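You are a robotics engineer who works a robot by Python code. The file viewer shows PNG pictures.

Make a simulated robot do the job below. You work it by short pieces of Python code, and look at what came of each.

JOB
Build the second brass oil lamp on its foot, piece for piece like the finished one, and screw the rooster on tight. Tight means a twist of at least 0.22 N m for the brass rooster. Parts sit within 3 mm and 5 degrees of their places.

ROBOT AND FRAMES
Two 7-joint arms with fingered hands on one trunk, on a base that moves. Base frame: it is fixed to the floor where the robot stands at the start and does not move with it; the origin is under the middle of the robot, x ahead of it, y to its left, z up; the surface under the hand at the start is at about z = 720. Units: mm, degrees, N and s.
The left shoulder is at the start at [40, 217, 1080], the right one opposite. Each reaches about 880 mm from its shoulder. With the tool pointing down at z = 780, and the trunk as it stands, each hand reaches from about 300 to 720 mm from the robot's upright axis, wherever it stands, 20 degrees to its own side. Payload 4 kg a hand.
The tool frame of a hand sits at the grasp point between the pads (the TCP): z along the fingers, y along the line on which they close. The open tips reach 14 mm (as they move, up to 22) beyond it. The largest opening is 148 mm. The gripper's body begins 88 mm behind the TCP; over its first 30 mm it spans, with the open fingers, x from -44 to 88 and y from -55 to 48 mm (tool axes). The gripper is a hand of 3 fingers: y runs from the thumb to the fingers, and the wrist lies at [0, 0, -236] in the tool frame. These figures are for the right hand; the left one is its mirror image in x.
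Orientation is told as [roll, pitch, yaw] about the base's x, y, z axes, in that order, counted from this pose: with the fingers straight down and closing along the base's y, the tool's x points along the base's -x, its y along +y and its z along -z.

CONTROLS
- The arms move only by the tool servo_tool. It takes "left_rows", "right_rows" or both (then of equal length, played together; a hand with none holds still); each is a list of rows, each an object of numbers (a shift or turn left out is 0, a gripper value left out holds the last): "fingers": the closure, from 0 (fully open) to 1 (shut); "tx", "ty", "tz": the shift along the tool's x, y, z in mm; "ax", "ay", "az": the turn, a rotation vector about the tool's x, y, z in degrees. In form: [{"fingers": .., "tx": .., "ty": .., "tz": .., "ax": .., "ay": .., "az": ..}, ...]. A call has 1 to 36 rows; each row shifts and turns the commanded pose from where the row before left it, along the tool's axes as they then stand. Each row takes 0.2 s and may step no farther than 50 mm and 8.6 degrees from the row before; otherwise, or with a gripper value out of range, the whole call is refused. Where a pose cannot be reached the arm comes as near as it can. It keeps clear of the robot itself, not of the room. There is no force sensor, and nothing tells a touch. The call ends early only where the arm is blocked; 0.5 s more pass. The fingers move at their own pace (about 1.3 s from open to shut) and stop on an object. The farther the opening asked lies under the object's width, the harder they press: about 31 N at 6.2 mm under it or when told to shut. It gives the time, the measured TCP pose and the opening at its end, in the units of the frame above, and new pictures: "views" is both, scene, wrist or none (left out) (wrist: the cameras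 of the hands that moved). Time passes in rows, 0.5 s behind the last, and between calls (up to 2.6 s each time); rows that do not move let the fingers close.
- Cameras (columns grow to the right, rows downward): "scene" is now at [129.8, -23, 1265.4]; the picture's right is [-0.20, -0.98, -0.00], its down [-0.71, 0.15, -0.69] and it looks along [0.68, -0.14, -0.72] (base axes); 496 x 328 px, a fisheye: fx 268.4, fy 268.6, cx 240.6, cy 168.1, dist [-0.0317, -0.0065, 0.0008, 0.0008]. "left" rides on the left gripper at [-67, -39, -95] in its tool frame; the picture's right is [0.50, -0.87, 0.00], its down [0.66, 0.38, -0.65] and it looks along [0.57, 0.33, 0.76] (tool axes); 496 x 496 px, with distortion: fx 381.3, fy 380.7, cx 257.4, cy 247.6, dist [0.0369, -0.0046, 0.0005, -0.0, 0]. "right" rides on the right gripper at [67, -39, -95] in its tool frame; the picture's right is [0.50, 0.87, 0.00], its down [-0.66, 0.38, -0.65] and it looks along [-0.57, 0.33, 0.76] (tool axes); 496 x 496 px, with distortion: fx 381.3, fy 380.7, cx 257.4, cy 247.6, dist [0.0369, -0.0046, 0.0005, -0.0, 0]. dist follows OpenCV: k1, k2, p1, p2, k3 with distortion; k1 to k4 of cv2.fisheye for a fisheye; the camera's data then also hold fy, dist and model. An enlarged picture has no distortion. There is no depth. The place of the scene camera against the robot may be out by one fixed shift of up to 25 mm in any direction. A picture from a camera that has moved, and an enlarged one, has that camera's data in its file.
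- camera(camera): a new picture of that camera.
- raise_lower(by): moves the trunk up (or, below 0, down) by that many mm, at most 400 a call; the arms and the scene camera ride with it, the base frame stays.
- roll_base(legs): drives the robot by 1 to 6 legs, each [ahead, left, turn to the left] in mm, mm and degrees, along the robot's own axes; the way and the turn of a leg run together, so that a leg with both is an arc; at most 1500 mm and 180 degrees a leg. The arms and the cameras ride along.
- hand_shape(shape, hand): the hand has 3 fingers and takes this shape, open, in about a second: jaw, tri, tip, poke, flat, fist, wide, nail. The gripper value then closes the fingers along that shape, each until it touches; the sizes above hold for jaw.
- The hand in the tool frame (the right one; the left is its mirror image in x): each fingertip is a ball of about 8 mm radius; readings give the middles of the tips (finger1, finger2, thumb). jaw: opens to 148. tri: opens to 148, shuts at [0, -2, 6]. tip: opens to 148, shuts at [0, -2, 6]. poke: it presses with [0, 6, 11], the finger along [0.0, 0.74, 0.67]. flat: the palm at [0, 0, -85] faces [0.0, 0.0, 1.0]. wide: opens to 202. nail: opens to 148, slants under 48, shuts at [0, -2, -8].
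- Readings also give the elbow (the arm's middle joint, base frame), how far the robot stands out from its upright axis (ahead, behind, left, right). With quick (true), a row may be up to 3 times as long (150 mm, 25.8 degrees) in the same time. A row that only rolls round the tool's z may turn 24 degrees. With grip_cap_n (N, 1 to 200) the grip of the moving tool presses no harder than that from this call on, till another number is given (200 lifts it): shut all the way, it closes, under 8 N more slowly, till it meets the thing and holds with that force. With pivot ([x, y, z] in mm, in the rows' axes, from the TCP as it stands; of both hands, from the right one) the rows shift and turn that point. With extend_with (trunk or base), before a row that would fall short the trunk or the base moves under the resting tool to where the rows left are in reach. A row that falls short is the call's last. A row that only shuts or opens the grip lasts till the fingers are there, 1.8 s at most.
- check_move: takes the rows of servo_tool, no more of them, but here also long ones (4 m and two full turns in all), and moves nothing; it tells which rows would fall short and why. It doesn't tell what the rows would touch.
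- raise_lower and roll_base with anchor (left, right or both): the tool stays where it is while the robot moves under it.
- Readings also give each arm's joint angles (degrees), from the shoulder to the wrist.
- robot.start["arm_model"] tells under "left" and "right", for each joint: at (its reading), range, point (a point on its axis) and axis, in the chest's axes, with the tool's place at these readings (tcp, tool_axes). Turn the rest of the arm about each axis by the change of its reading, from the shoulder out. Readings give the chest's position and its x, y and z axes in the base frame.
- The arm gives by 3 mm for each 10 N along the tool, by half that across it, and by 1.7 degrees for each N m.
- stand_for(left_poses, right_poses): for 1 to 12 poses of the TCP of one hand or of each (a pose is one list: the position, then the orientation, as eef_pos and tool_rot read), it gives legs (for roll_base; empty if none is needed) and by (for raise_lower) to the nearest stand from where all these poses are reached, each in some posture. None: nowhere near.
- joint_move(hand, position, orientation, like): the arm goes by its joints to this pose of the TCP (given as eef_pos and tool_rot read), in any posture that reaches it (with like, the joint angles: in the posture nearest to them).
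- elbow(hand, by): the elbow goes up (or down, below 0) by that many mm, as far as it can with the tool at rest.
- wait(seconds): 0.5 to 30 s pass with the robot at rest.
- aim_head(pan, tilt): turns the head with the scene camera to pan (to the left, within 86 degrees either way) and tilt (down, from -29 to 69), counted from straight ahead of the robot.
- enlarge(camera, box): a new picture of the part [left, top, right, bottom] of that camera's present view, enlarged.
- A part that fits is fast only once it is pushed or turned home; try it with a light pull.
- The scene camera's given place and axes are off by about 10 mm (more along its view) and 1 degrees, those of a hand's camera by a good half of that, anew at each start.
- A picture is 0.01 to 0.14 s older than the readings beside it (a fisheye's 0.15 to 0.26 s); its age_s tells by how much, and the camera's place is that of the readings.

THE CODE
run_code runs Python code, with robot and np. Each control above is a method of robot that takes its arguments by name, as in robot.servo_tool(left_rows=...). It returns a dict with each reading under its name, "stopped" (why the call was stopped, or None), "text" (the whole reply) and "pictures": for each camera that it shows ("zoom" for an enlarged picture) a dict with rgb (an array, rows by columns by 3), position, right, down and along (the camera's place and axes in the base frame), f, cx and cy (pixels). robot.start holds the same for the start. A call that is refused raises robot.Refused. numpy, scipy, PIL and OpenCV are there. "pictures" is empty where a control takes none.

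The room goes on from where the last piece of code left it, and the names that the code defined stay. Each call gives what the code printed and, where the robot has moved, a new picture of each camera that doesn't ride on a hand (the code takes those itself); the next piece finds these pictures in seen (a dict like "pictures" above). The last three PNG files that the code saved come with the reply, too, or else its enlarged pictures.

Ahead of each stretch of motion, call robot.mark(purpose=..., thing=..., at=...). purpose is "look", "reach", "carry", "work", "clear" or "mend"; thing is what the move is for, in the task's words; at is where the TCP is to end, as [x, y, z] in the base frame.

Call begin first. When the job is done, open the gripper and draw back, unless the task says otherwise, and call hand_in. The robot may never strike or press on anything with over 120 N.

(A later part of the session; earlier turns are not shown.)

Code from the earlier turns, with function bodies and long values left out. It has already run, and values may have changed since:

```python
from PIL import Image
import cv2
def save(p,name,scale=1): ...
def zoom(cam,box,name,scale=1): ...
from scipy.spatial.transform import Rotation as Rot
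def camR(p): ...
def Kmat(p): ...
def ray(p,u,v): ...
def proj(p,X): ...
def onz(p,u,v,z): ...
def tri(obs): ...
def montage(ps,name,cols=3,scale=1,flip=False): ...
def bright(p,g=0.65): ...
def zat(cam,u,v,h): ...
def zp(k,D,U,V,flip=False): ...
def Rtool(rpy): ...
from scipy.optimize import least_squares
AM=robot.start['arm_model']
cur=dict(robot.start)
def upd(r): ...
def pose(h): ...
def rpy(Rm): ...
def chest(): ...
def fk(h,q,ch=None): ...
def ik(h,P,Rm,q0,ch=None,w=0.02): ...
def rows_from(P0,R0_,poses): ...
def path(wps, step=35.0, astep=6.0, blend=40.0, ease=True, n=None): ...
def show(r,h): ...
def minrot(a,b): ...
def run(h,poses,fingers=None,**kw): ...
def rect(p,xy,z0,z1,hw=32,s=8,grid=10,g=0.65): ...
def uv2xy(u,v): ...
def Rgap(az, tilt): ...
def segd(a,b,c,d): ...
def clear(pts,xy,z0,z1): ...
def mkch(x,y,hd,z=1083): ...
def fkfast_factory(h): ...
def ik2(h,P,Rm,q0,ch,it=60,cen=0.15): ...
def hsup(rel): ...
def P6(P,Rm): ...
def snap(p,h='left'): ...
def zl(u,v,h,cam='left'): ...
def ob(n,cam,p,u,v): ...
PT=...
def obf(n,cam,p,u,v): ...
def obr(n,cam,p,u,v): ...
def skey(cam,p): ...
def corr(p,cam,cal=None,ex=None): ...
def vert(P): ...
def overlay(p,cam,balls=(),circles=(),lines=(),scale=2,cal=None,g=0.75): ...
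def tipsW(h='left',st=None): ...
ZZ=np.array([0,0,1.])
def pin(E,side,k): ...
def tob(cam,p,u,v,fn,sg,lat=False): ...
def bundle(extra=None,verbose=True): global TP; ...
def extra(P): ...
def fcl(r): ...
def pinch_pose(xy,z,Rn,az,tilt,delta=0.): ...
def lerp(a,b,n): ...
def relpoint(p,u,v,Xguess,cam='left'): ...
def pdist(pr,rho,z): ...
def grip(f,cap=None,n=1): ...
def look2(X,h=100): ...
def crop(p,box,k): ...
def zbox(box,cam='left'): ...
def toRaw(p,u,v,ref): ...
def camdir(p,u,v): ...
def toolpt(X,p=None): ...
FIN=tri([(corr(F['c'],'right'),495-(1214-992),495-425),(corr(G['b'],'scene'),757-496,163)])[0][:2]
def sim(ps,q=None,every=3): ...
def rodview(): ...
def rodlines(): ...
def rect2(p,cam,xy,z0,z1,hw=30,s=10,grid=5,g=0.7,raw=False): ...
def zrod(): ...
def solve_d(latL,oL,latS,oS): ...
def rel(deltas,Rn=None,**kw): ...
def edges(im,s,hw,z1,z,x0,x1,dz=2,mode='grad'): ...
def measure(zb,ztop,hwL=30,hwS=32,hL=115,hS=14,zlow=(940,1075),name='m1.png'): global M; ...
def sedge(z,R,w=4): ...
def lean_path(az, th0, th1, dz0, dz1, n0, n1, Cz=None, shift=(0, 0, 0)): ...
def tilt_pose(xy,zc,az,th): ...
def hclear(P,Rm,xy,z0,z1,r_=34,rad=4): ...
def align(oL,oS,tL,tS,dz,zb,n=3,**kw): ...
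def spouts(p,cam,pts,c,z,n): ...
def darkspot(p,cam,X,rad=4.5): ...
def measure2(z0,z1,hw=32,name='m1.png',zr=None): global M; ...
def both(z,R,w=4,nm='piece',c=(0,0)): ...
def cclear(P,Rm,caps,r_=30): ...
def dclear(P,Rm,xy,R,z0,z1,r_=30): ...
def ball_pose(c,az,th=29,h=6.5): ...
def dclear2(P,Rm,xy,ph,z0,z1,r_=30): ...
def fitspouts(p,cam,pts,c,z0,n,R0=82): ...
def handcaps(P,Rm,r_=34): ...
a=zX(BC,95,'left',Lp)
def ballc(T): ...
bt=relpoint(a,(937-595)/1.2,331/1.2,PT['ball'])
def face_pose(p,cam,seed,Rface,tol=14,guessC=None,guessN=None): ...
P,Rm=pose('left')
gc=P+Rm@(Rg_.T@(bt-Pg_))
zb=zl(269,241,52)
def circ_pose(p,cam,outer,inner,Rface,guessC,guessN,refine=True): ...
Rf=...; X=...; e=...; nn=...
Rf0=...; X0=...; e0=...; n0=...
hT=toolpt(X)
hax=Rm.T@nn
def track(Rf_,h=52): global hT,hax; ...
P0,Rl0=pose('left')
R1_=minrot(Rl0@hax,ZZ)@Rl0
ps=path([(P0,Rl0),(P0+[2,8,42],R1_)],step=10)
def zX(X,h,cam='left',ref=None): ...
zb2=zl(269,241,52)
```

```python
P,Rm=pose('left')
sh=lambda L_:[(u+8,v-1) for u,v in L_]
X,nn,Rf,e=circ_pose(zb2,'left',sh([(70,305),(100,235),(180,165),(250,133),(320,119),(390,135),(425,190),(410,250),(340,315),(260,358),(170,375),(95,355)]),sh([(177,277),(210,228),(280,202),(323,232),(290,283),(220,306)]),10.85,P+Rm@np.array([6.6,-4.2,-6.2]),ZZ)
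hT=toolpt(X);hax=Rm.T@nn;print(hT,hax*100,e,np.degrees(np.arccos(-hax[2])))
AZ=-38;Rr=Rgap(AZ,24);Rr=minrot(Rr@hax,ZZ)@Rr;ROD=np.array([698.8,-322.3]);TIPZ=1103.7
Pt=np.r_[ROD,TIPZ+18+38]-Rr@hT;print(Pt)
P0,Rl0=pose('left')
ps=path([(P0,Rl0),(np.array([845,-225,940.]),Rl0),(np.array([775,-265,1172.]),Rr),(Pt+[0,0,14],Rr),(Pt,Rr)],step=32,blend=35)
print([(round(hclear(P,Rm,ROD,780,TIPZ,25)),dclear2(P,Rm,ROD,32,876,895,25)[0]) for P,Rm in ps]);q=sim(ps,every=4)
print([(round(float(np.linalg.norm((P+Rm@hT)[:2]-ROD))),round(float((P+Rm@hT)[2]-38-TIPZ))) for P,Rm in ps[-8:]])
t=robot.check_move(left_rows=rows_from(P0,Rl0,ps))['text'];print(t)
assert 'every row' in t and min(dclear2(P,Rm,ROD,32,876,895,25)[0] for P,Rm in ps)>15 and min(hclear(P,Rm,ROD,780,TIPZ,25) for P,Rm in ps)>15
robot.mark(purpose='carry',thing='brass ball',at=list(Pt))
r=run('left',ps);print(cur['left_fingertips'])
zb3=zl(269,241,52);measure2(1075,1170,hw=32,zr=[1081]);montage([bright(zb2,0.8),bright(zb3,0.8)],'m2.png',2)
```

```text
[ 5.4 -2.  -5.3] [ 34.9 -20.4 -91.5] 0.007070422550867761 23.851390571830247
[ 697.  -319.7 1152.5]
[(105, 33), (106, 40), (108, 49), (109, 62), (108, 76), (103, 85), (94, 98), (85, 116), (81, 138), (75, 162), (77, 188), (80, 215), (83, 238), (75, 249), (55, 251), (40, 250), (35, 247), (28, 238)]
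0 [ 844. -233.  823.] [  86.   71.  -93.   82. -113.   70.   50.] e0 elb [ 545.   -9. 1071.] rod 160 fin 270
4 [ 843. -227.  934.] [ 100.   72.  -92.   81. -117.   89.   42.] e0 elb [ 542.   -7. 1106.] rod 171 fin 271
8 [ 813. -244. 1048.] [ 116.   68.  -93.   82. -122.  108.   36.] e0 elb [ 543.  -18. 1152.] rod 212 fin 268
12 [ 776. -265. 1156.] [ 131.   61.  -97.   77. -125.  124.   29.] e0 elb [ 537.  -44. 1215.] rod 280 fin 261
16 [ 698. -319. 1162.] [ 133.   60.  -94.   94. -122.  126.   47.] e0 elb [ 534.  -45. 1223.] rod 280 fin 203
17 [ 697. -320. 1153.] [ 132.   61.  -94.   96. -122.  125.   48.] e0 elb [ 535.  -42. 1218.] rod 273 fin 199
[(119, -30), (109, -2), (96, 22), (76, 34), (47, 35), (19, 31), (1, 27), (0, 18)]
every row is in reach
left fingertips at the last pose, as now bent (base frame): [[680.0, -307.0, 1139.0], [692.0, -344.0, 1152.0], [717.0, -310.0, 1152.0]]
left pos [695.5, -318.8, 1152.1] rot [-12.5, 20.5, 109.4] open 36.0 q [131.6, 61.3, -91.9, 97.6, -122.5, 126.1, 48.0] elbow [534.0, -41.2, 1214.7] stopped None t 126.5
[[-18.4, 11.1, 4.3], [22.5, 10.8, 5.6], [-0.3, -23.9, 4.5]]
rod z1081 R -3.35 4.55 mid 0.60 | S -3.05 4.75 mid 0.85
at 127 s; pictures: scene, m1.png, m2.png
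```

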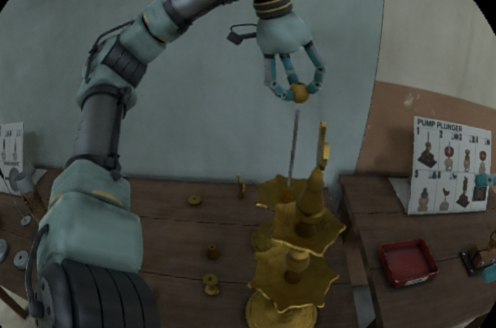

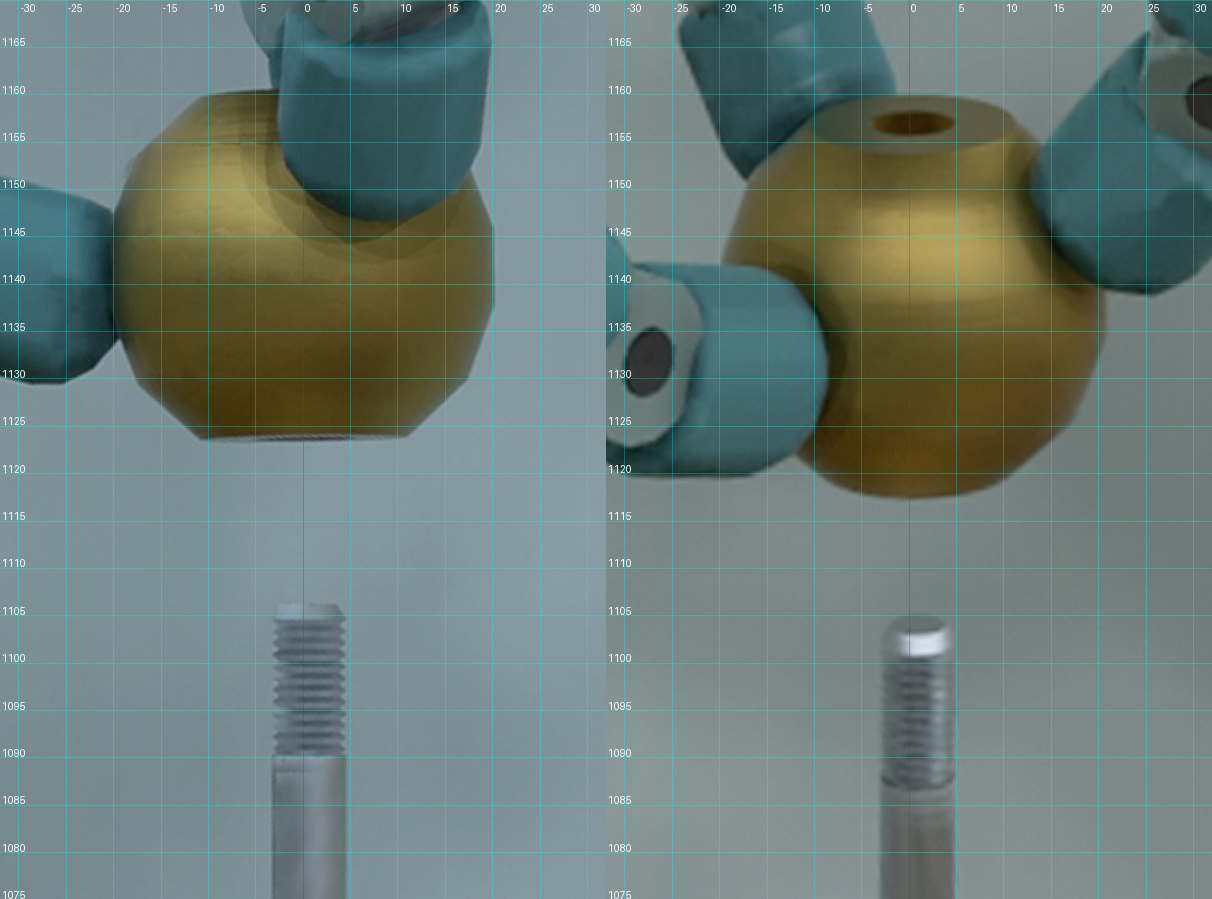

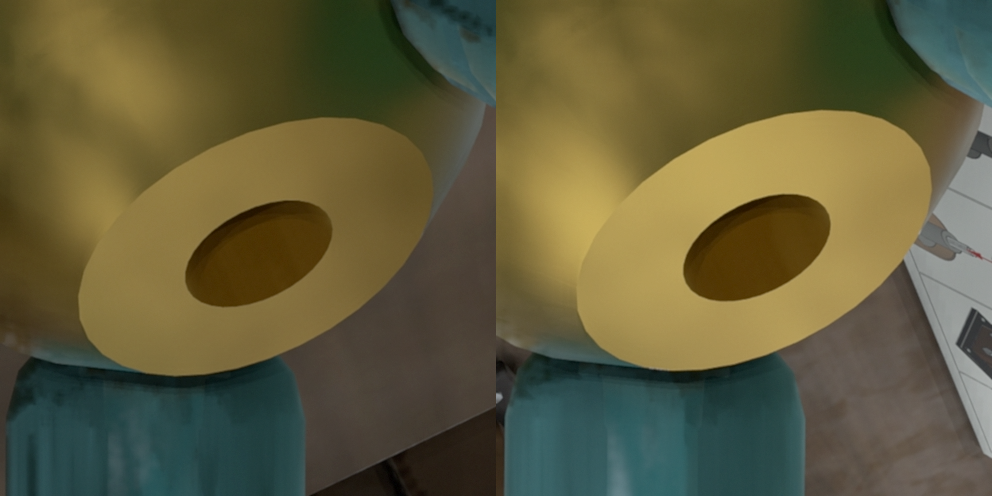

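```python
d=solve_d(M['latL'],-0.6,M['latS'],-0.2);print(d)
r=rel([np.r_[d,-4],np.r_[d,-10],np.r_[d,-13.5]])
measure2(1070,1155,hw=32,zr=[1078])
```

```text
[ 0.6 -0.1]
left pos [693.7, -318.6, 1137.1] rot [-12.5, 20.5, 109.4] open 35.9 q [129.6, 62.6, -91.2, 99.9, -122.4, 124.4, 50.0] elbow [535.8, -36.2, 1205.6] stopped None t 127.6
rod z1078 R -3.35 4.55 mid 0.60 | S -2.85 4.95 mid 1.05
at 128 s; pictures: scene, m1.png
```

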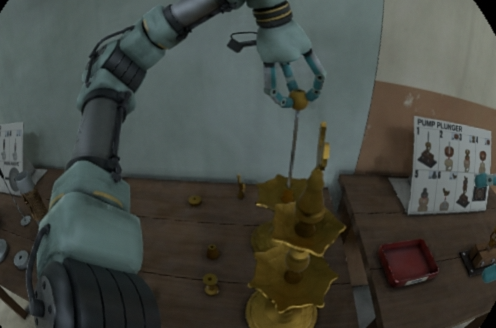

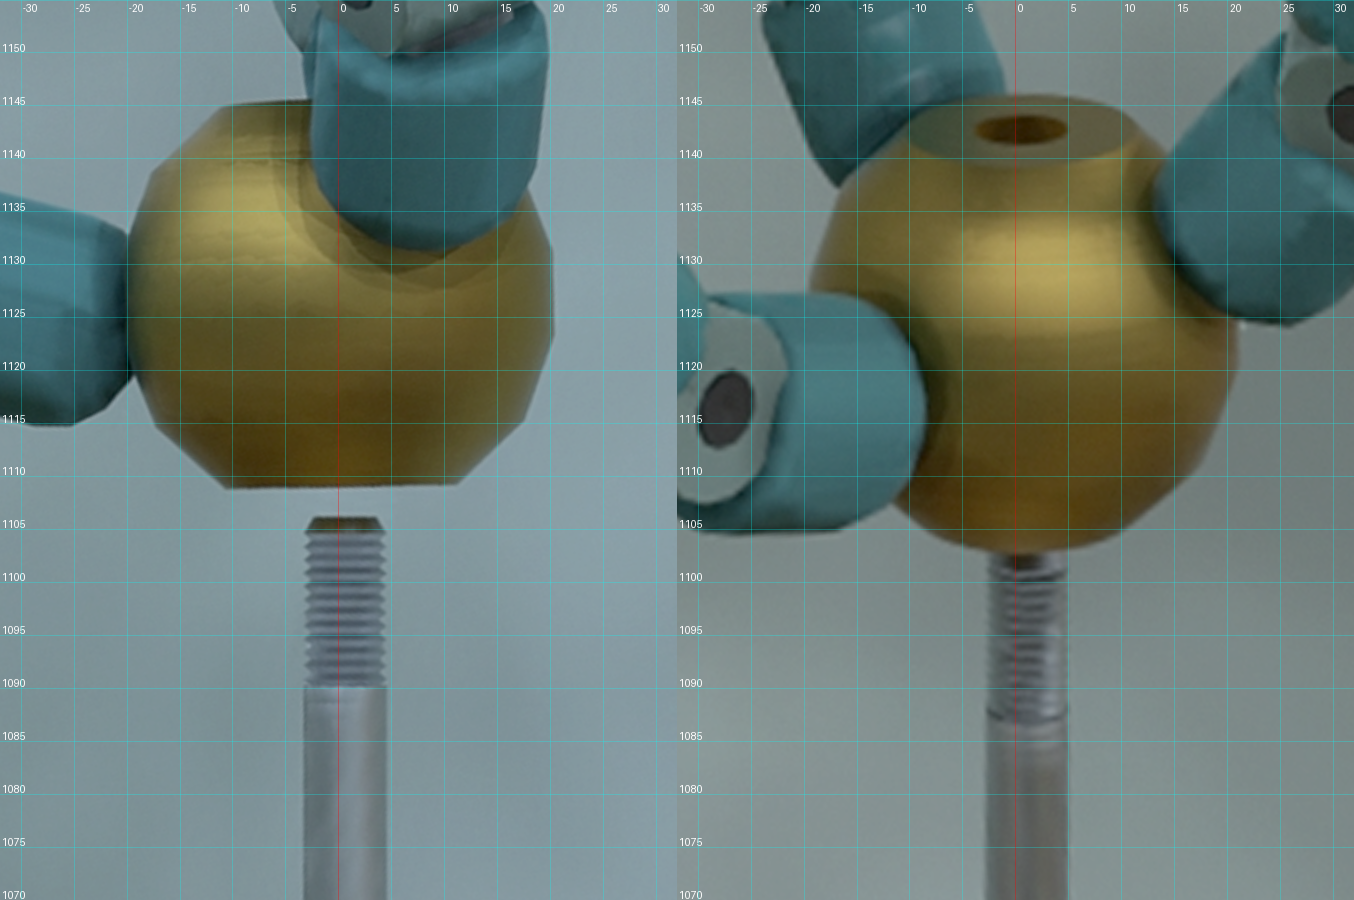

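```python
P0,Rl0=pose('left');d=solve_d(M['latL'],-0.25,M['latS'],-0.35)
Cb=P0+Rl0@(hT-18.3*hax);ax=np.array([np.sin(np.radians(AZ)),-np.cos(np.radians(AZ)),0]);ps=[]
for dz,th in [(2,0),(5,0),(9,0),(15,0),(24,0),(36,0),(50,0.5),(64,1.6),(78,2.8),(92,4),(104,5),(112,5.5),(116,5.5)]:
    Q=Rot.from_rotvec(ax*np.radians(th)).as_matrix();ps.append((Cb+Q@(P0-Cb)+np.r_[d,-dz],Q@Rl0))
robot.mark(purpose='carry',thing='brass ball',at=list(ps[-1][0]-[0,0,75]))
r=run('left',ps);print(cur['left_fingertips'])
measure2(960,1160,hw=70,zr=[968,1080])
```

```text
left pos [692.2, -316.6, 1028.7] rot [-16.1, 25.7, 108.1] open 22.9 q [112.6, 73.9, -86.6, 118.3, -124.2, 103.5, 67.4] elbow [528.1, 8.9, 1130.9] stopped None t 130.6
[[-2.2, 1.6, -2.5], [7.2, 6.4, 0.7], [-1.2, -8.5, -1.5]]
rod z968 R -1.75 6.05 mid 2.15 | S -2.95 4.75 mid 0.90
rod z1080 R -0.95 5.95 mid 2.50 | S -2.65 2.15 mid -0.25
at 131 s; pictures: scene, m1.png
```

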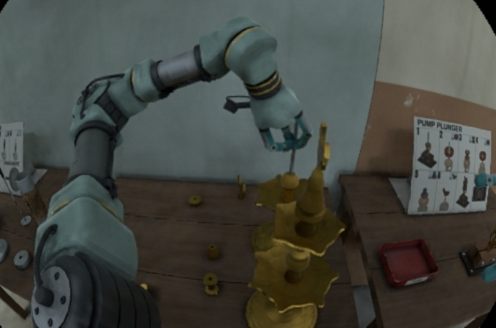

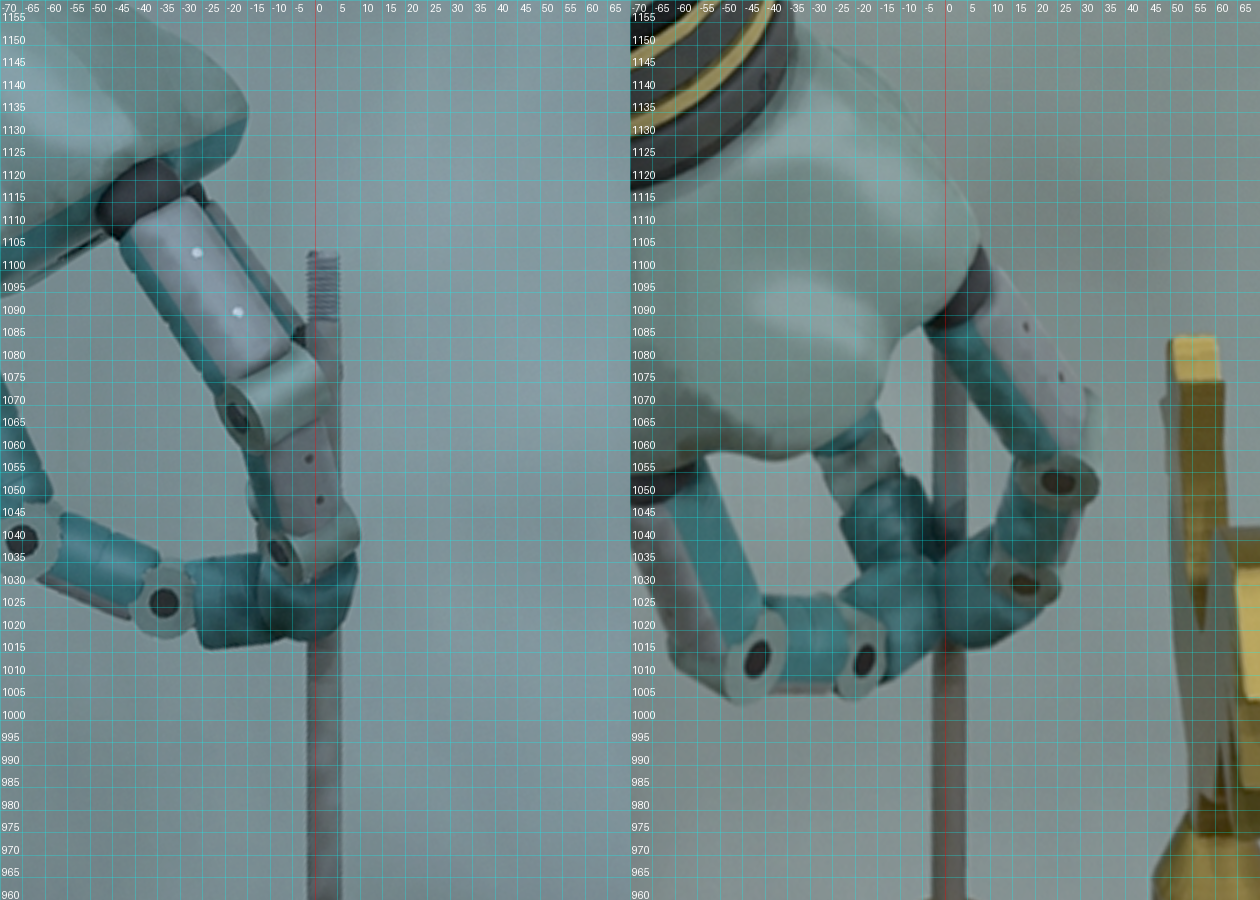

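```python
print(cur.keys())
print(pose('left'))
```

```text
dict_keys(['stopped', 'text', 'time', 'left_eef_pos', 'left_tool_rot', 'left_opening', 'left_shape', 'left_fingertips', 'left_joint angles', 'left_elbow', 'right_eef_pos', 'right_tool_rot', 'right_opening', 'right_shape', 'right_fingertips', 'right_joint angles', 'right_elbow', 'trunk travel left (down, up)', 'robot x, y, heading', 'stands out', 'chest position', 'chest axes', 'head pan, tilt', 'pictures', 'arm_model', 'right hand out of reach, approached as far as the arm can', "right joints allow a turn about the tool's z of", "left joints allow a turn about the tool's z of"])
(array([ 692.2, -316.6, 1028.7]), array([[ 0.3, -0.9,  0.4],
       [-0.9, -0.4, -0.3],
       [ 0.4, -0.2, -0.9]]))
at 131 s; pictures: none, as the robot has not moved
```

```python
Lp,Sp=zrod()
Rp=snap(robot.camera(camera='right')['pictures']['right'],'right')
z1=zX(np.r_[ROD,930],45,'scene',Sp)
montage([bright(Sp,0.75),bright(Lp,0.75),bright(Rp,0.75)],'a.png',3)
Image.fromarray(bright(z1,0.75)).save('b.png')
print(cur['left_joint angles'],cur['trunk travel left (down, up)'],cur['robot x, y, heading'],cur['stands out'],cur['chest position'])
```

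```text
[112.6, 73.9, -86.6, 118.3, -124.2, 103.5, 67.4] [-250.0, 256.0] [89.7, -375.1, -32.9] [540.0, 276.0, 628.0, 476.0] [92.1, -374.9, 1083.1]
at 131 s; pictures: a.png, b.png
```

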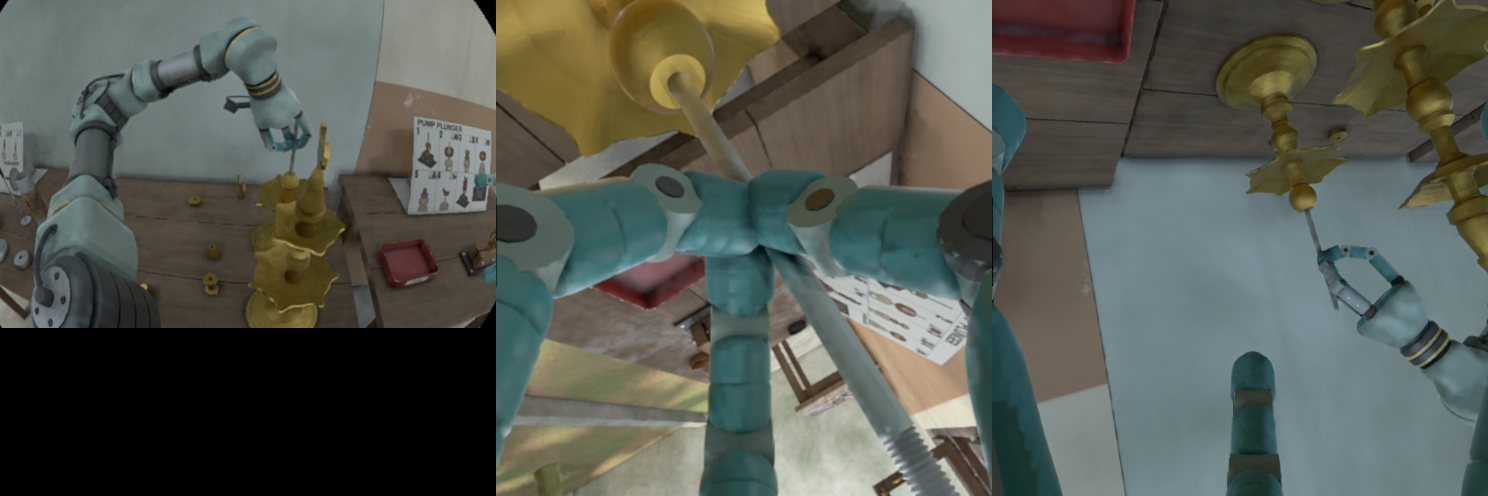

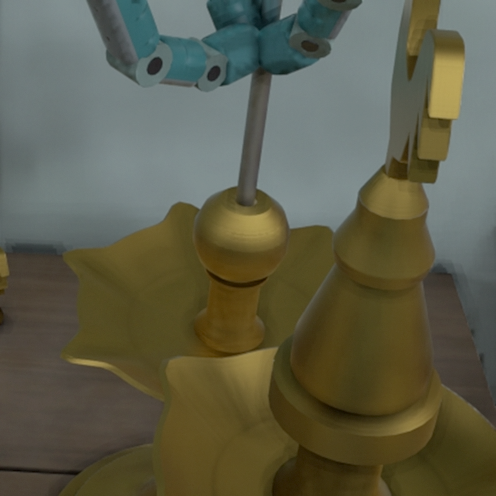

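```python
print(PT)
print('right cam',Rp['position'],'scene',Sp['position'])
c0,A0=chest()
q0=np.array(cur['left_joint angles'])
print(np.array(AM['left']['range']).tolist())
T={'spool':(498.8,-198.3,770),'dish5':(384.6,-36.4,752),'disc':(777.2,-27.9,736),'cone':(600.9,-161.1,740),'roost':(848.9,-158.8,775),'rodhi':(*ROD,1170),'rodlo':(*ROD,1025)}
for dz in (0,50,90,130):
    print('dz',dz)
    for k,P in T.items():
        q,e,pts,mg=ik2('left',np.array(P,float),Rgap(-38,0),q0,(c0+[0,0,dz],A0),it=120)
        print('  ',k,q.round(0),'e%.1f'%e,'margin %.0f'%mg,'elb',pts[3].round(0))
s1=zX(np.array([498.8,-198.3,747]),20,'scene',Sp)
i1,_=rect2(s1,'scene',(498.8,-198.3),712,782,hw=28,s=12)
montage([bright(s1,0.7),i1],'a.png',2)
```

```text
{'bell': array([ 711.5, -138.7,  751.7]), 'vase': array([ 896.9, -400.5,  787.5]), 'dish7': array([576. ,  51.3, 761.3]), 'ball': array([ 843.8, -243.1,  757.8]), 'spool': array([ 498.8, -198.3,  772.2]), 'dish5': array([384.6, -36.4, 757.2]), 'disc': array([777.2, -27.9, 737.9]), 'cone': array([ 600.9, -161.1,  755.7]), 'tip': array([ 695.2, -317. , 1103.8]), 'rooster': [851, -156, 752], 'rodbase': array([ 695.2, -317. ,  781.9]), 'rneck': array([ 848.9, -158.8,  747.2]), 'bell2': array([ 717.1, -139.9,  751.9]), 'rodbell': array([ 698.7, -312.9,  814.3])}
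right cam [ 376.7 -757.6 1108.7] scene [ 225.  -350.1 1290.3]
[[-66.0, 170.0], [-23.0, 147.0], [-147.0, 147.0], [2.0, 144.0], [-164.0, 164.0], [-164.0, 164.0], [-172.0, 172.0]]
dz 0
   spool [  55.   88.  -75.  144. -135.   95.   83.] e0.4 margin 0 elb [ 470.   73. 1064.]
   dish5 [  50.  124. -106.  144. -141.   55.   76.] e47.7 margin 0 elb [ 293.  133. 1192.]
   disc [  70.   78.  -86.   65. -113.   88.   15.] e0.0 margin 51 elb [ 514.   29. 1047.]
   cone [  55.   88.  -75.  121. -127.   87.   64.] e0.0 margin 23 elb [ 472.   71. 1062.]
   roost [  86.   58.  -99.   47. -112.   95.   15.] e0.0 margin 45 elb [ 584.  -85. 1059.]
   rodhi [ 142.   41. -124.   67. -111.  139.   21.] e0.0 margin 23 elb [ 522. -133. 1301.]
   rodlo [ 125.   54. -110.   89. -113.  123.   45.] e0.0 margin 37 elb [ 561.  -86. 1207.]
dz 50
   spool [  47.   85.  -77.  140. -142.   88.   87.] e0.0 margin 4 elb [ 477.   65. 1095.]
   dish5 [  58.  117. -120.  144. -151.   55.   83.] e1.7 margin 0 elb [ 317.  141. 1193.]
   disc [  63.   75.  -86.   60. -108.   80.   16.] e0.0 margin 56 elb [ 522.   17. 1075.]
   cone [  50.   85.  -79.  117. -129.   79.   68.] e0.0 margin 27 elb [ 481.   62. 1094.]
   roost [  78.   55.  -96.   42. -109.   89.   15.] e0.0 margin 40 elb [ 585.  -98. 1081.]
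   rodhi [ 137.   47. -118.   76. -111.  133.   31.] e0.0 margin 29 elb [ 539. -111. 1319.]
   rodlo [ 118.   57. -107.   94. -114.  117.   50.] e0.0 margin 40 elb [ 568.  -78. 1227.]
dz 90
   spool [  42.   82.  -79.  136. -146.   83.   90.] e0.0 margin 8 elb [ 482.   58. 1116.]
   dish5 [  60.  110. -128.  139. -160.   51.   93.] e0.0 margin 4 elb [ 351.  136. 1205.]
   disc [  57.   71.  -85.   54. -104.   74.   15.] e0.0 margin 52 elb [ 528.    2. 1094.]
   cone [  47.   81.  -81.  113. -131.   73.   71.] e0.0 margin 31 elb [ 488.   52. 1116.]
   roost [  73.   52.  -94.   36. -106.   84.   13.] e0.0 margin 34 elb [ 586. -116. 1096.]
   rodhi [ 132.   50. -114.   82. -112.  129.   38.] e0.0 margin 33 elb [ 549.  -98. 1332.]
   rodlo [ 112.   58. -106.   96. -115.  113.   54.] e0.0 margin 41 elb [ 572.  -74. 1244.]
dz 130
   spool [  37.   79.  -80.  131. -150.   78.   92.] e0.0 margin 13 elb [ 486.   49. 1134.]
   dish5 [  59.  101. -135.  134. -164.   47.  107.] e32.9 margin 0 elb [ 393.  121. 1218.]
   disc [ 53.  67. -85.  47. -99.  70.  12.] e0.0 margin 45 elb [ 534.  -17. 1108.]
   cone [  44.   78.  -83.  108. -132.   67.   73.] e0.0 margin 32 elb [ 495.   41. 1136.]
   roost [  68.   46.  -92.   23. -102.   81.    7.] e0.0 margin 21 elb [ 586. -149. 1106.]
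   rodhi [ 127.   53. -111.   87. -113.  124.   43.] e0.0 margin 36 elb [ 558.  -88. 1347.]
   rodlo [ 106.   59. -104.   98. -117.  108.   57.] e0.0 margin 43 elb [ 575.  -72. 1261.]
at 131 s; pictures: a.png
```

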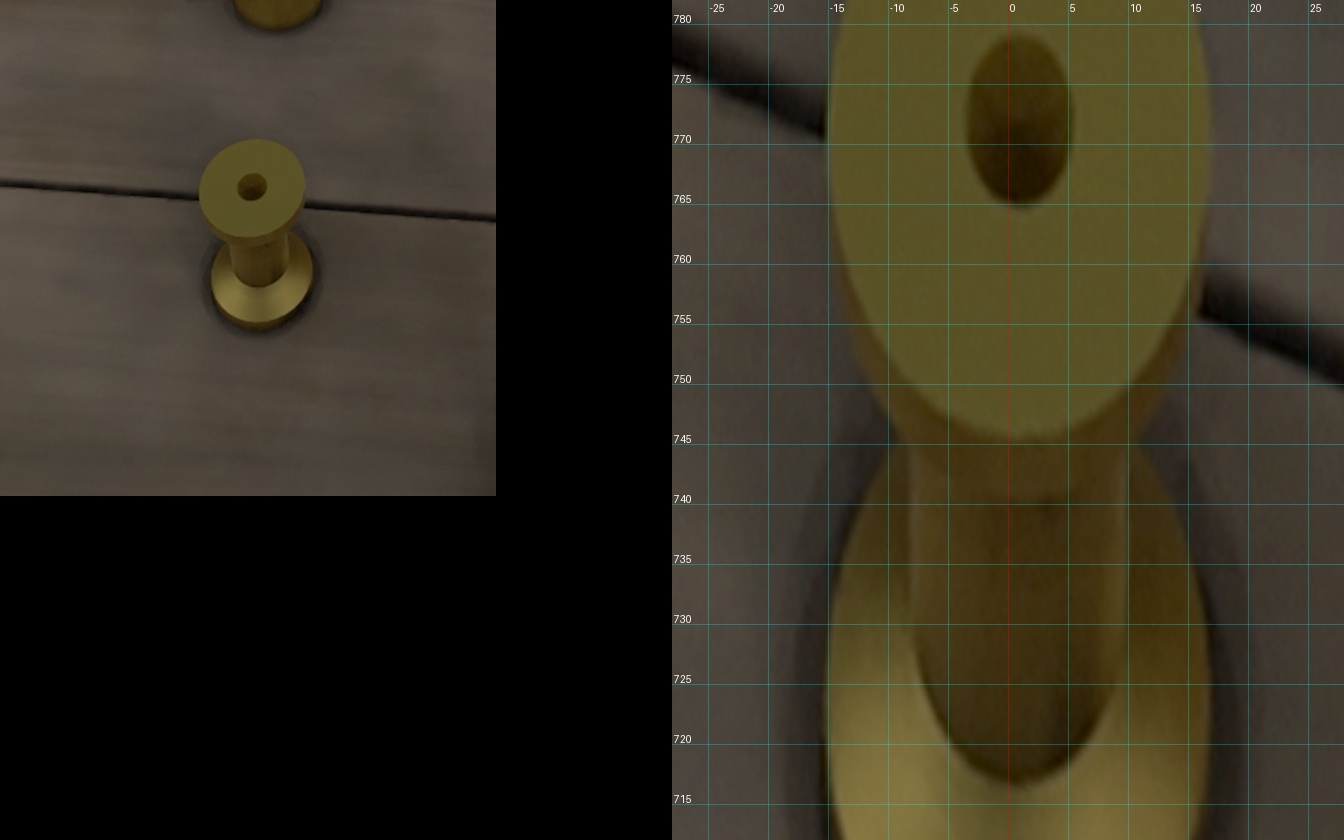

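```python
P0,R0=pose('left')
print([round(hclear(P0+[0,0,d],R0,ROD,951,TIPZ,r_=33)) for d in range(0,100,10)])
robot.mark(purpose='clear',thing='ball on the rod',at=(P0+[0,0,90]).tolist())
grip(fcl(34),200)
r=upd(robot.raise_lower(by=90));show(r,'left');print(cur['chest position'],cur['right_eef_pos'])
```

```text
[15, 15, 15, 15, 15, 15, 15, 15, 17, 21]
left pos [694.4, -318.7, 1023.1] rot [-15.9, 25.1, 108.2] open 51.8 q [112.2, 73.6, -87.0, 118.2, -124.4, 103.6, 67.4] elbow [531.3, 9.8, 1132.5] stopped None t 131.5
[[-28.9, 17.9, 5.1], [28.5, 17.1, 6.4], [-0.5, -34.8, 6.2]] [34.  33.2 34.8]
left pos [694.0, -318.4, 1110.7] rot [-15.9, 25.1, 108.2] open 51.8 q [114.1, 73.6, -89.3, 118.2, -123.7, 102.7, 67.8] elbow [527.4, 7.4, 1220.9] stopped None t 133.2
[93.2, -375.4, 1169.7] [464.4, -675.7, 1167.3]
at 133 s; pictures: scene
```

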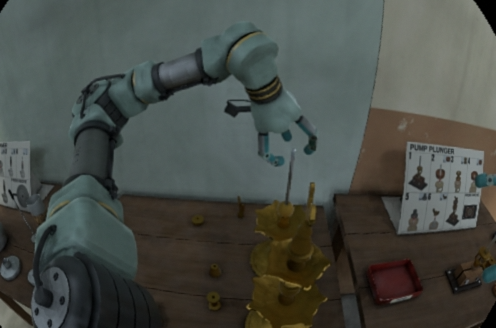

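```python
measure2(1040,1120,hw=32,name='m1.png',zr=[1050,1070,1080])
print(M['latL'],M['latS'])
measure2(860,980,hw=50,name='m2.png',zr=[962,975])
P0,R0=pose('left');RG=Rgap(-38,0)
SP=np.array([498.8,-198.3,772.2])
wps=[(P0,R0),(np.array([640,-262,1095.]),Rgap(-38,22)),(np.array([535,-195,900.]),Rgap(-38,4)),(np.r_[SP[:2],830],RG)]
ps=path(wps,step=40,astep=6,blend=50);print(len(ps));sim(ps,every=1)
print([round(hclear(P,Rm,ROD,951,TIPZ,r_=34)) for P,Rm in ps]);print([dclear2(P,Rm,ROD,32,876,898,34)[0] for P,Rm in ps]);print([dclear2(P,Rm,FIN,20,876,898,34)[0] for P,Rm in ps])
```

```text
rod z1050 R -2.15 5.75 mid 1.80 | S -2.95 4.85 mid 0.95
rod z1070 R -2.15 5.65 mid 1.75 | S -2.85 4.85 mid 1.00
rod z1080 R -2.15 5.65 mid 1.75 | S -2.85 4.95 mid 1.05
[ 0.8 -0.6  0. ] [ 0.1 -1.   0. ]
rod z962 R -2.05 5.75 mid 1.85 | S -3.25 4.75 mid 0.75
rod z975 R -2.05 5.75 mid 1.85 | S -3.15 4.65 mid 0.75
12
0 [ 685. -309. 1108.] [ 115.   74.  -89.  119. -123.  105.   67.] e0 elb [ 526.   12. 1221.] rod 249 fin 182
1 [ 667. -290. 1103.] [ 116.   77.  -90.  121. -123.  109.   65.] e0 elb [ 516.   25. 1217.] rod 258 fin 179
2 [ 643. -268. 1087.] [ 117.   80.  -90.  125. -122.  112.   64.] e0 elb [ 505.   39. 1208.] rod 261 fin 178
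3 [ 623. -251. 1062.] [ 115.   83.  -91.  129. -122.  113.   64.] e0 elb [ 493.   52. 1197.] rod 256 fin 177
4 [ 605. -240. 1030.] [ 112.   86.  -93.  132. -123.  111.   66.] e0 elb [ 484.   62. 1187.] rod 244 fin 176
5 [ 588. -229.  998.] [ 109.   88.  -95.  135. -124.  109.   68.] e0 elb [ 475.   70. 1178.] rod 234 fin 174
6 [ 570. -217.  965.] [ 105.   90.  -97.  138. -125.  106.   70.] e0 elb [ 467.   77. 1171.] rod 227 fin 175
7 [ 553. -207.  933.] [ 100.   91. -100.  140. -127.  103.   72.] e0 elb [ 460.   82. 1165.] rod 224 fin 177
8 [ 535. -199.  900.] [  96.   91. -104.  141. -130.   99.   75.] e0 elb [ 460.   82. 1162.] rod 223 fin 178
9 [ 517. -197.  866.] [  90.   90. -107.  142. -133.   94.   81.] e0 elb [ 464.   78. 1158.] rod 229 fin 177
10 [ 505. -198.  842.] [  86.   88. -110.  143. -136.   90.   85.] e0 elb [ 473.   71. 1154.] rod 233 fin 175
11 [ 499. -198.  830.] [  83.   87. -110.  142. -138.   89.   88.] e0 elb [ 478.   67. 1151.] rod 235 fin 174
[15, 23, 49, 74, 94, 114, 129, 144, 157, 169, 177, 182]
[181, 176, 163, 147, 127, 101, 85, 84, 91, 101, 107, 109]
[209, 203, 192, 170, 142, 113, 82, 58, 37, 29, 29, 33]
at 133 s; pictures: m1.png, m2.png
```

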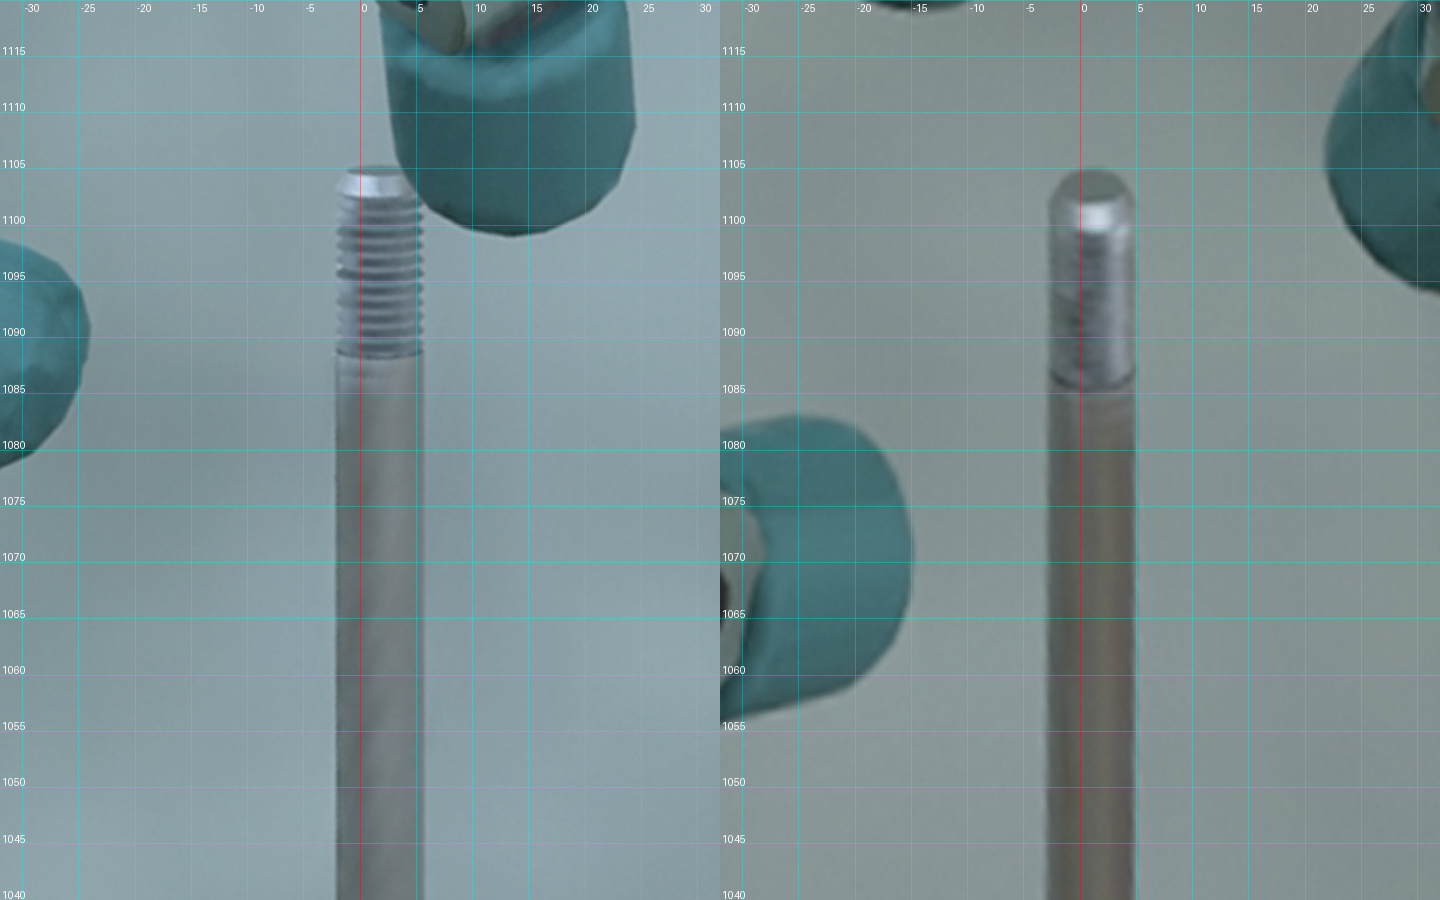

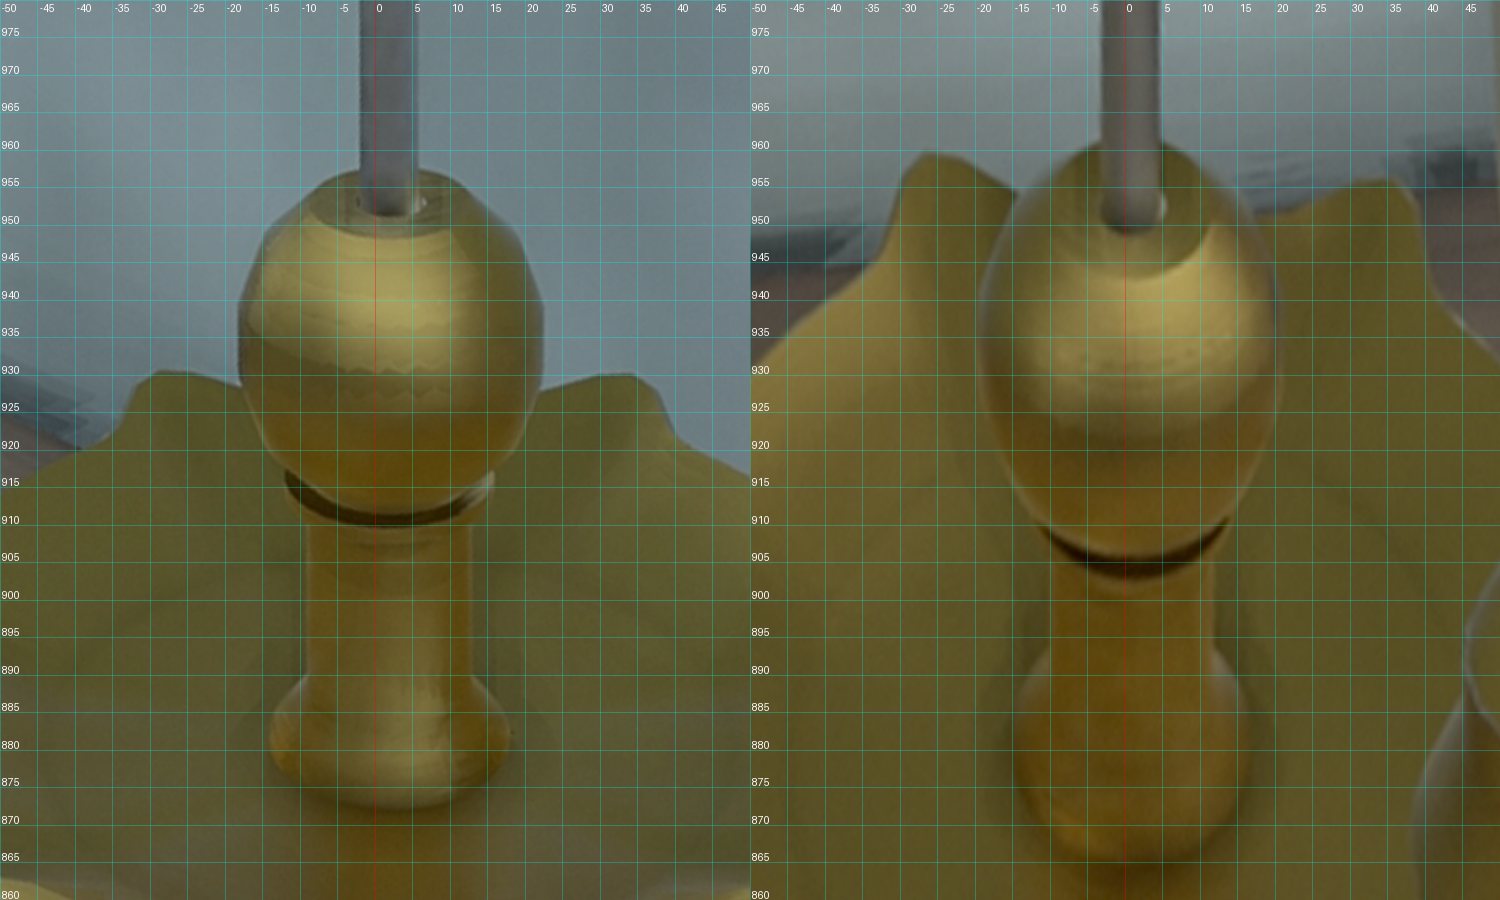

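```python
ROD=ROD-solve_d(M['latL'],1.8,M['latS'],0.9);print(ROD)
wps=[(P0,R0),(np.array([640,-262,1095.]),Rgap(-38,22)),(np.array([555,-195,900.]),Rgap(-38,2)),(np.r_[SP[:2]+[8,0],828],RG),(np.r_[SP[:2],806],RG)]
ps=path(wps,step=42,astep=6,blend=30);print(len(ps));sim(ps,every=2)
print(robot.check_move(left_rows=rows_from(P0,R0,ps))['text'][:600])
robot.mark(purpose='reach',thing='spool-shaped brass piece',at=[SP[0],SP[1],766])
run('left',ps,fingers=fcl(36))
Lp,Sp=zrod()
a=overlay(Lp,'left',circles=[(SP,16.3,ZZ,'red'),(SP,4.5,ZZ,'red'),(np.r_[SP[:2],721],16.3,ZZ,'cyan')],scale=2)
Image.fromarray(a).save('a.png')
```

```text
[ 700.5 -323.1]
12
0 [ 684. -308. 1108.] [ 115.   74.  -89.  119. -123.  105.   67.] e0 elb [ 526.   13. 1221.] rod 250 fin 182
2 [ 640. -263. 1087.] [ 117.   81.  -90.  125. -122.  113.   63.] e0 elb [ 502.   42. 1207.] rod 265 fin 179
4 [ 607. -236. 1020.] [ 111.   86.  -94.  131. -123.  111.   65.] e0 elb [ 485.   61. 1186.] rod 235 fin 180
6 [ 576. -212.  948.] [ 103.   89.  -99.  135. -125.  105.   68.] e0 elb [ 472.   73. 1170.] rod 211 fin 182
8 [ 540. -196.  878.] [  93.   89. -106.  138. -130.   96.   75.] e0 elb [ 469.   75. 1160.] rod 210 fin 183
10 [ 504. -198.  819.] [  82.   86. -111.  141. -139.   86.   88.] e0 elb [ 482.   64. 1149.] rod 233 fin 174
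11 [ 499. -198.  806.] [  79.   85. -112.  140. -141.   84.   91.] e0 elb [ 485.   61. 1145.] rod 237 fin 174
every row is in reach
left fingertips at the last pose, as now bent (base frame): [[474.0, -178.0, 801.0], [496.0, -233.0, 800.0], [532.0, -186.0, 800.0]]
left pos [499.4, -200.8, 808.6] rot [0.0, 0.2, 112.0] open 55.8 q [83.2, 85.1, -116.4, 140.4, -141.1, 82.7, 91.5] elbow [484.3, 56.8, 1150.7] stopped None t 136.1
at 136 s; pictures: scene, a.png
```

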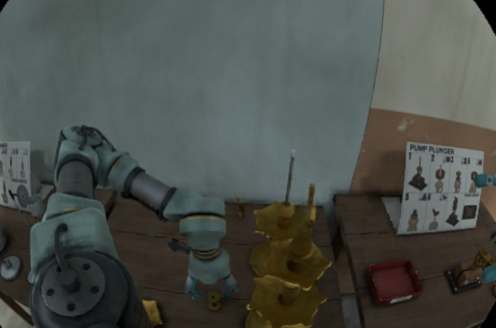

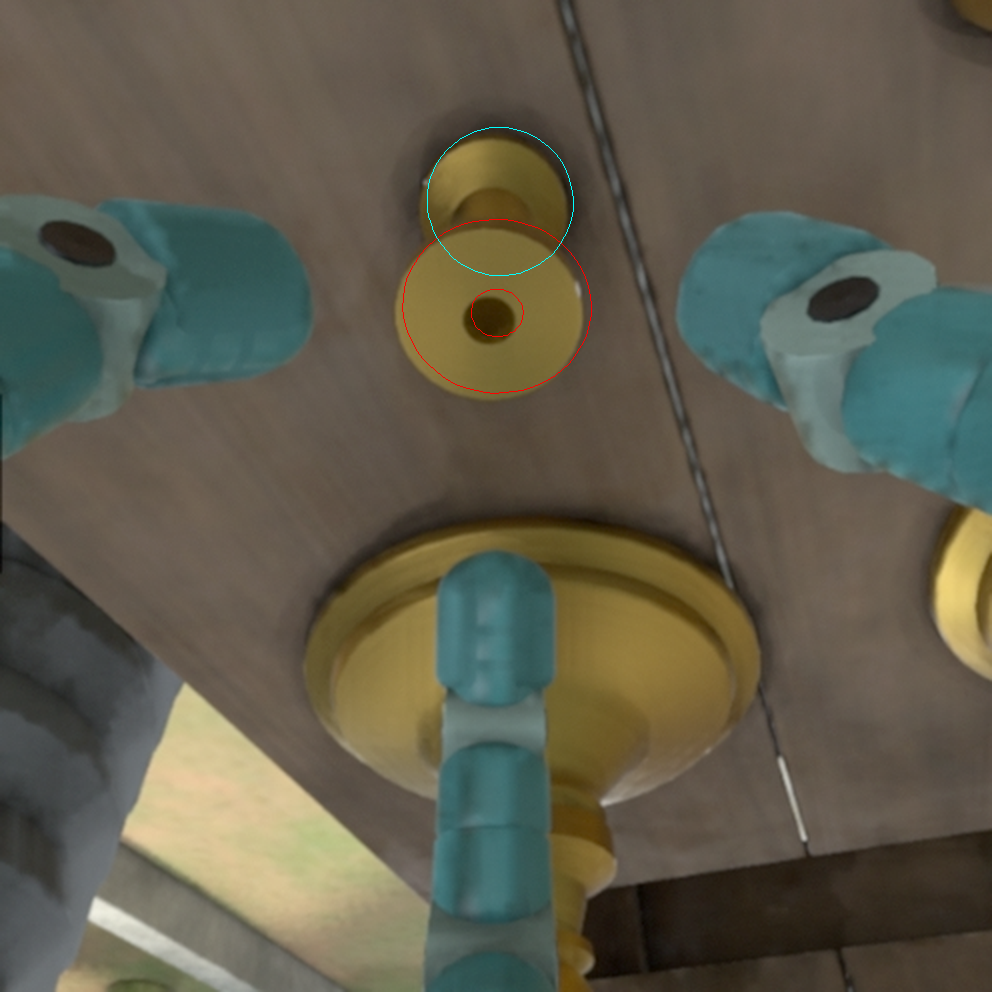

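```python
zz=zX(SP,45,'left',Lp);zz=snap(zz)
X=onz(corr(Lp,'left'),244.3,159.8,771.5);print(X)
# base rim check
a=overlay(zz,'left',circles=[(X,16.1,ZZ,'red'),(X,4.5,ZZ,'red'),(np.r_[X[:2],721],16.3,ZZ,'cyan')],scale=1.6)
s1=zX(np.r_[X[:2],770],30,'scene',Sp)
b=overlay(s1,'scene',circles=[(X,16.1,ZZ,'red'),(X,4.5,ZZ,'red')],balls=[(t+[0,0,2],9.5,'yellow') for t in tipsW()],scale=1.6)
montage([a,b],'a.png',2)
```

```text
[ 497.1 -199.7  771.5]
at 136 s; pictures: a.png
```

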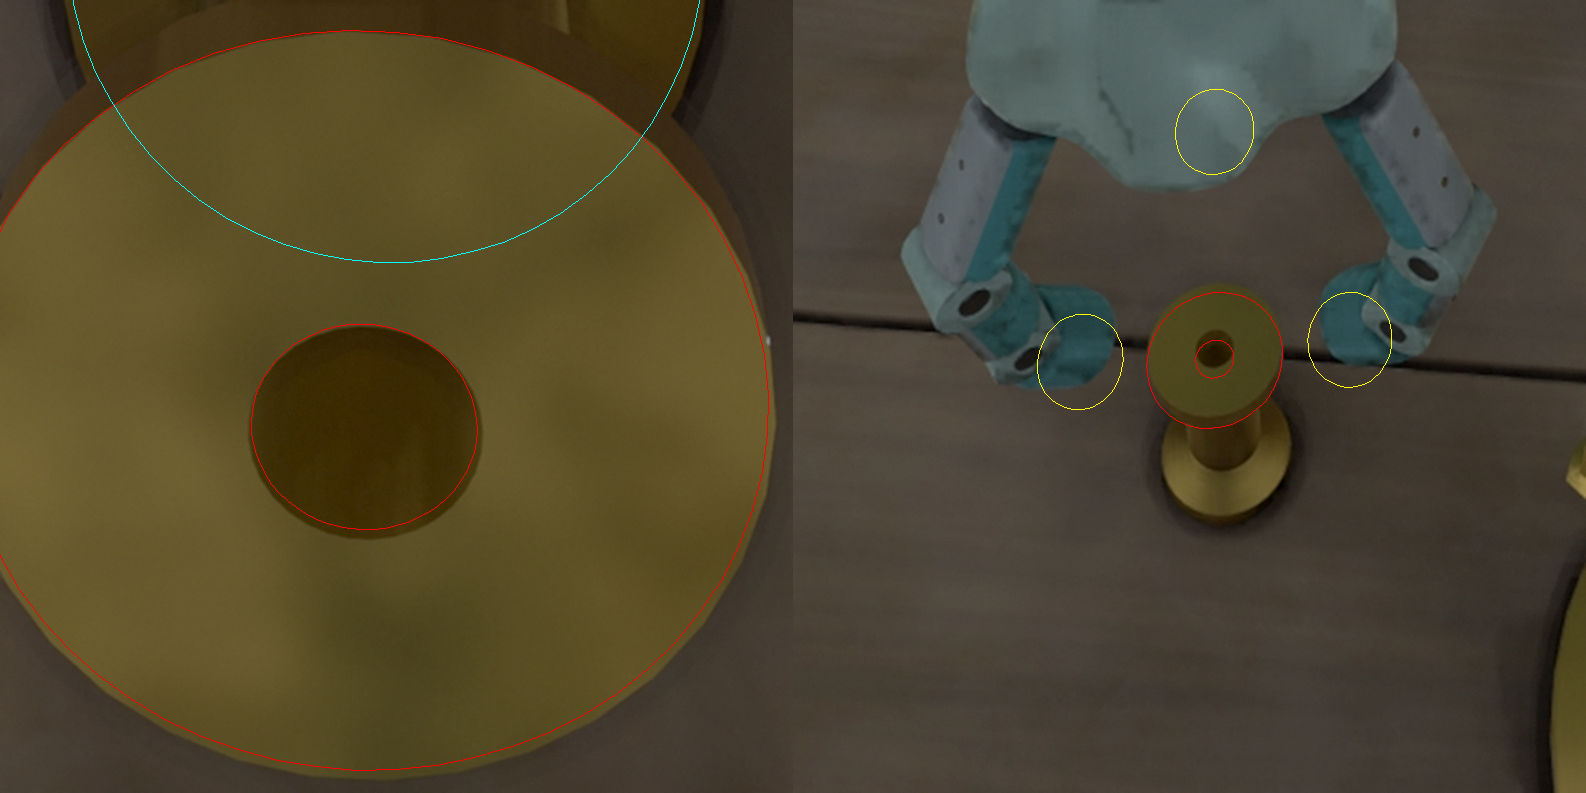

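```python
SP=np.array([497.1,-199.9,771.5])
P0,R0=pose('left')
robot.mark(purpose='reach',thing='spool-shaped brass piece',at=[SP[0],SP[1],769.5])
ps=[(np.r_[SP[:2],z],RG) for z in (797,782,772.5,769.3)]
run('left',ps,fingers=[fcl(35),fcl(33),fcl(31),fcl(31)])
Lp,Sp=zrod();print(toolpt(SP),cur['left_fingertips'])
a=overlay(Lp,'left',circles=[(SP,16.3,ZZ,'red'),(SP,4.5,ZZ,'red'),(np.r_[SP[:2],721],16.3,ZZ,'cyan')],balls=[(t+[0,0,2],9.5,'yellow') for t in tipsW()],scale=2)
Image.fromarray(a).save('a.png')
```

```text
left pos [496.1, -199.7, 766.9] rot [0.0, -0.3, 111.9] open 45.0 q [76.6, 81.4, -118.6, 136.6, -145.7, 76.2, 97.2] elbow [498.7, 46.9, 1138.5] stopped None t 137.3
[ 0.5 -0.9 -4.6] [[-26.7, 16.5, 6.1], [26.4, 16.1, 6.6], [0.3, -31.8, 6.0]]
at 137 s; pictures: scene, a.png
```

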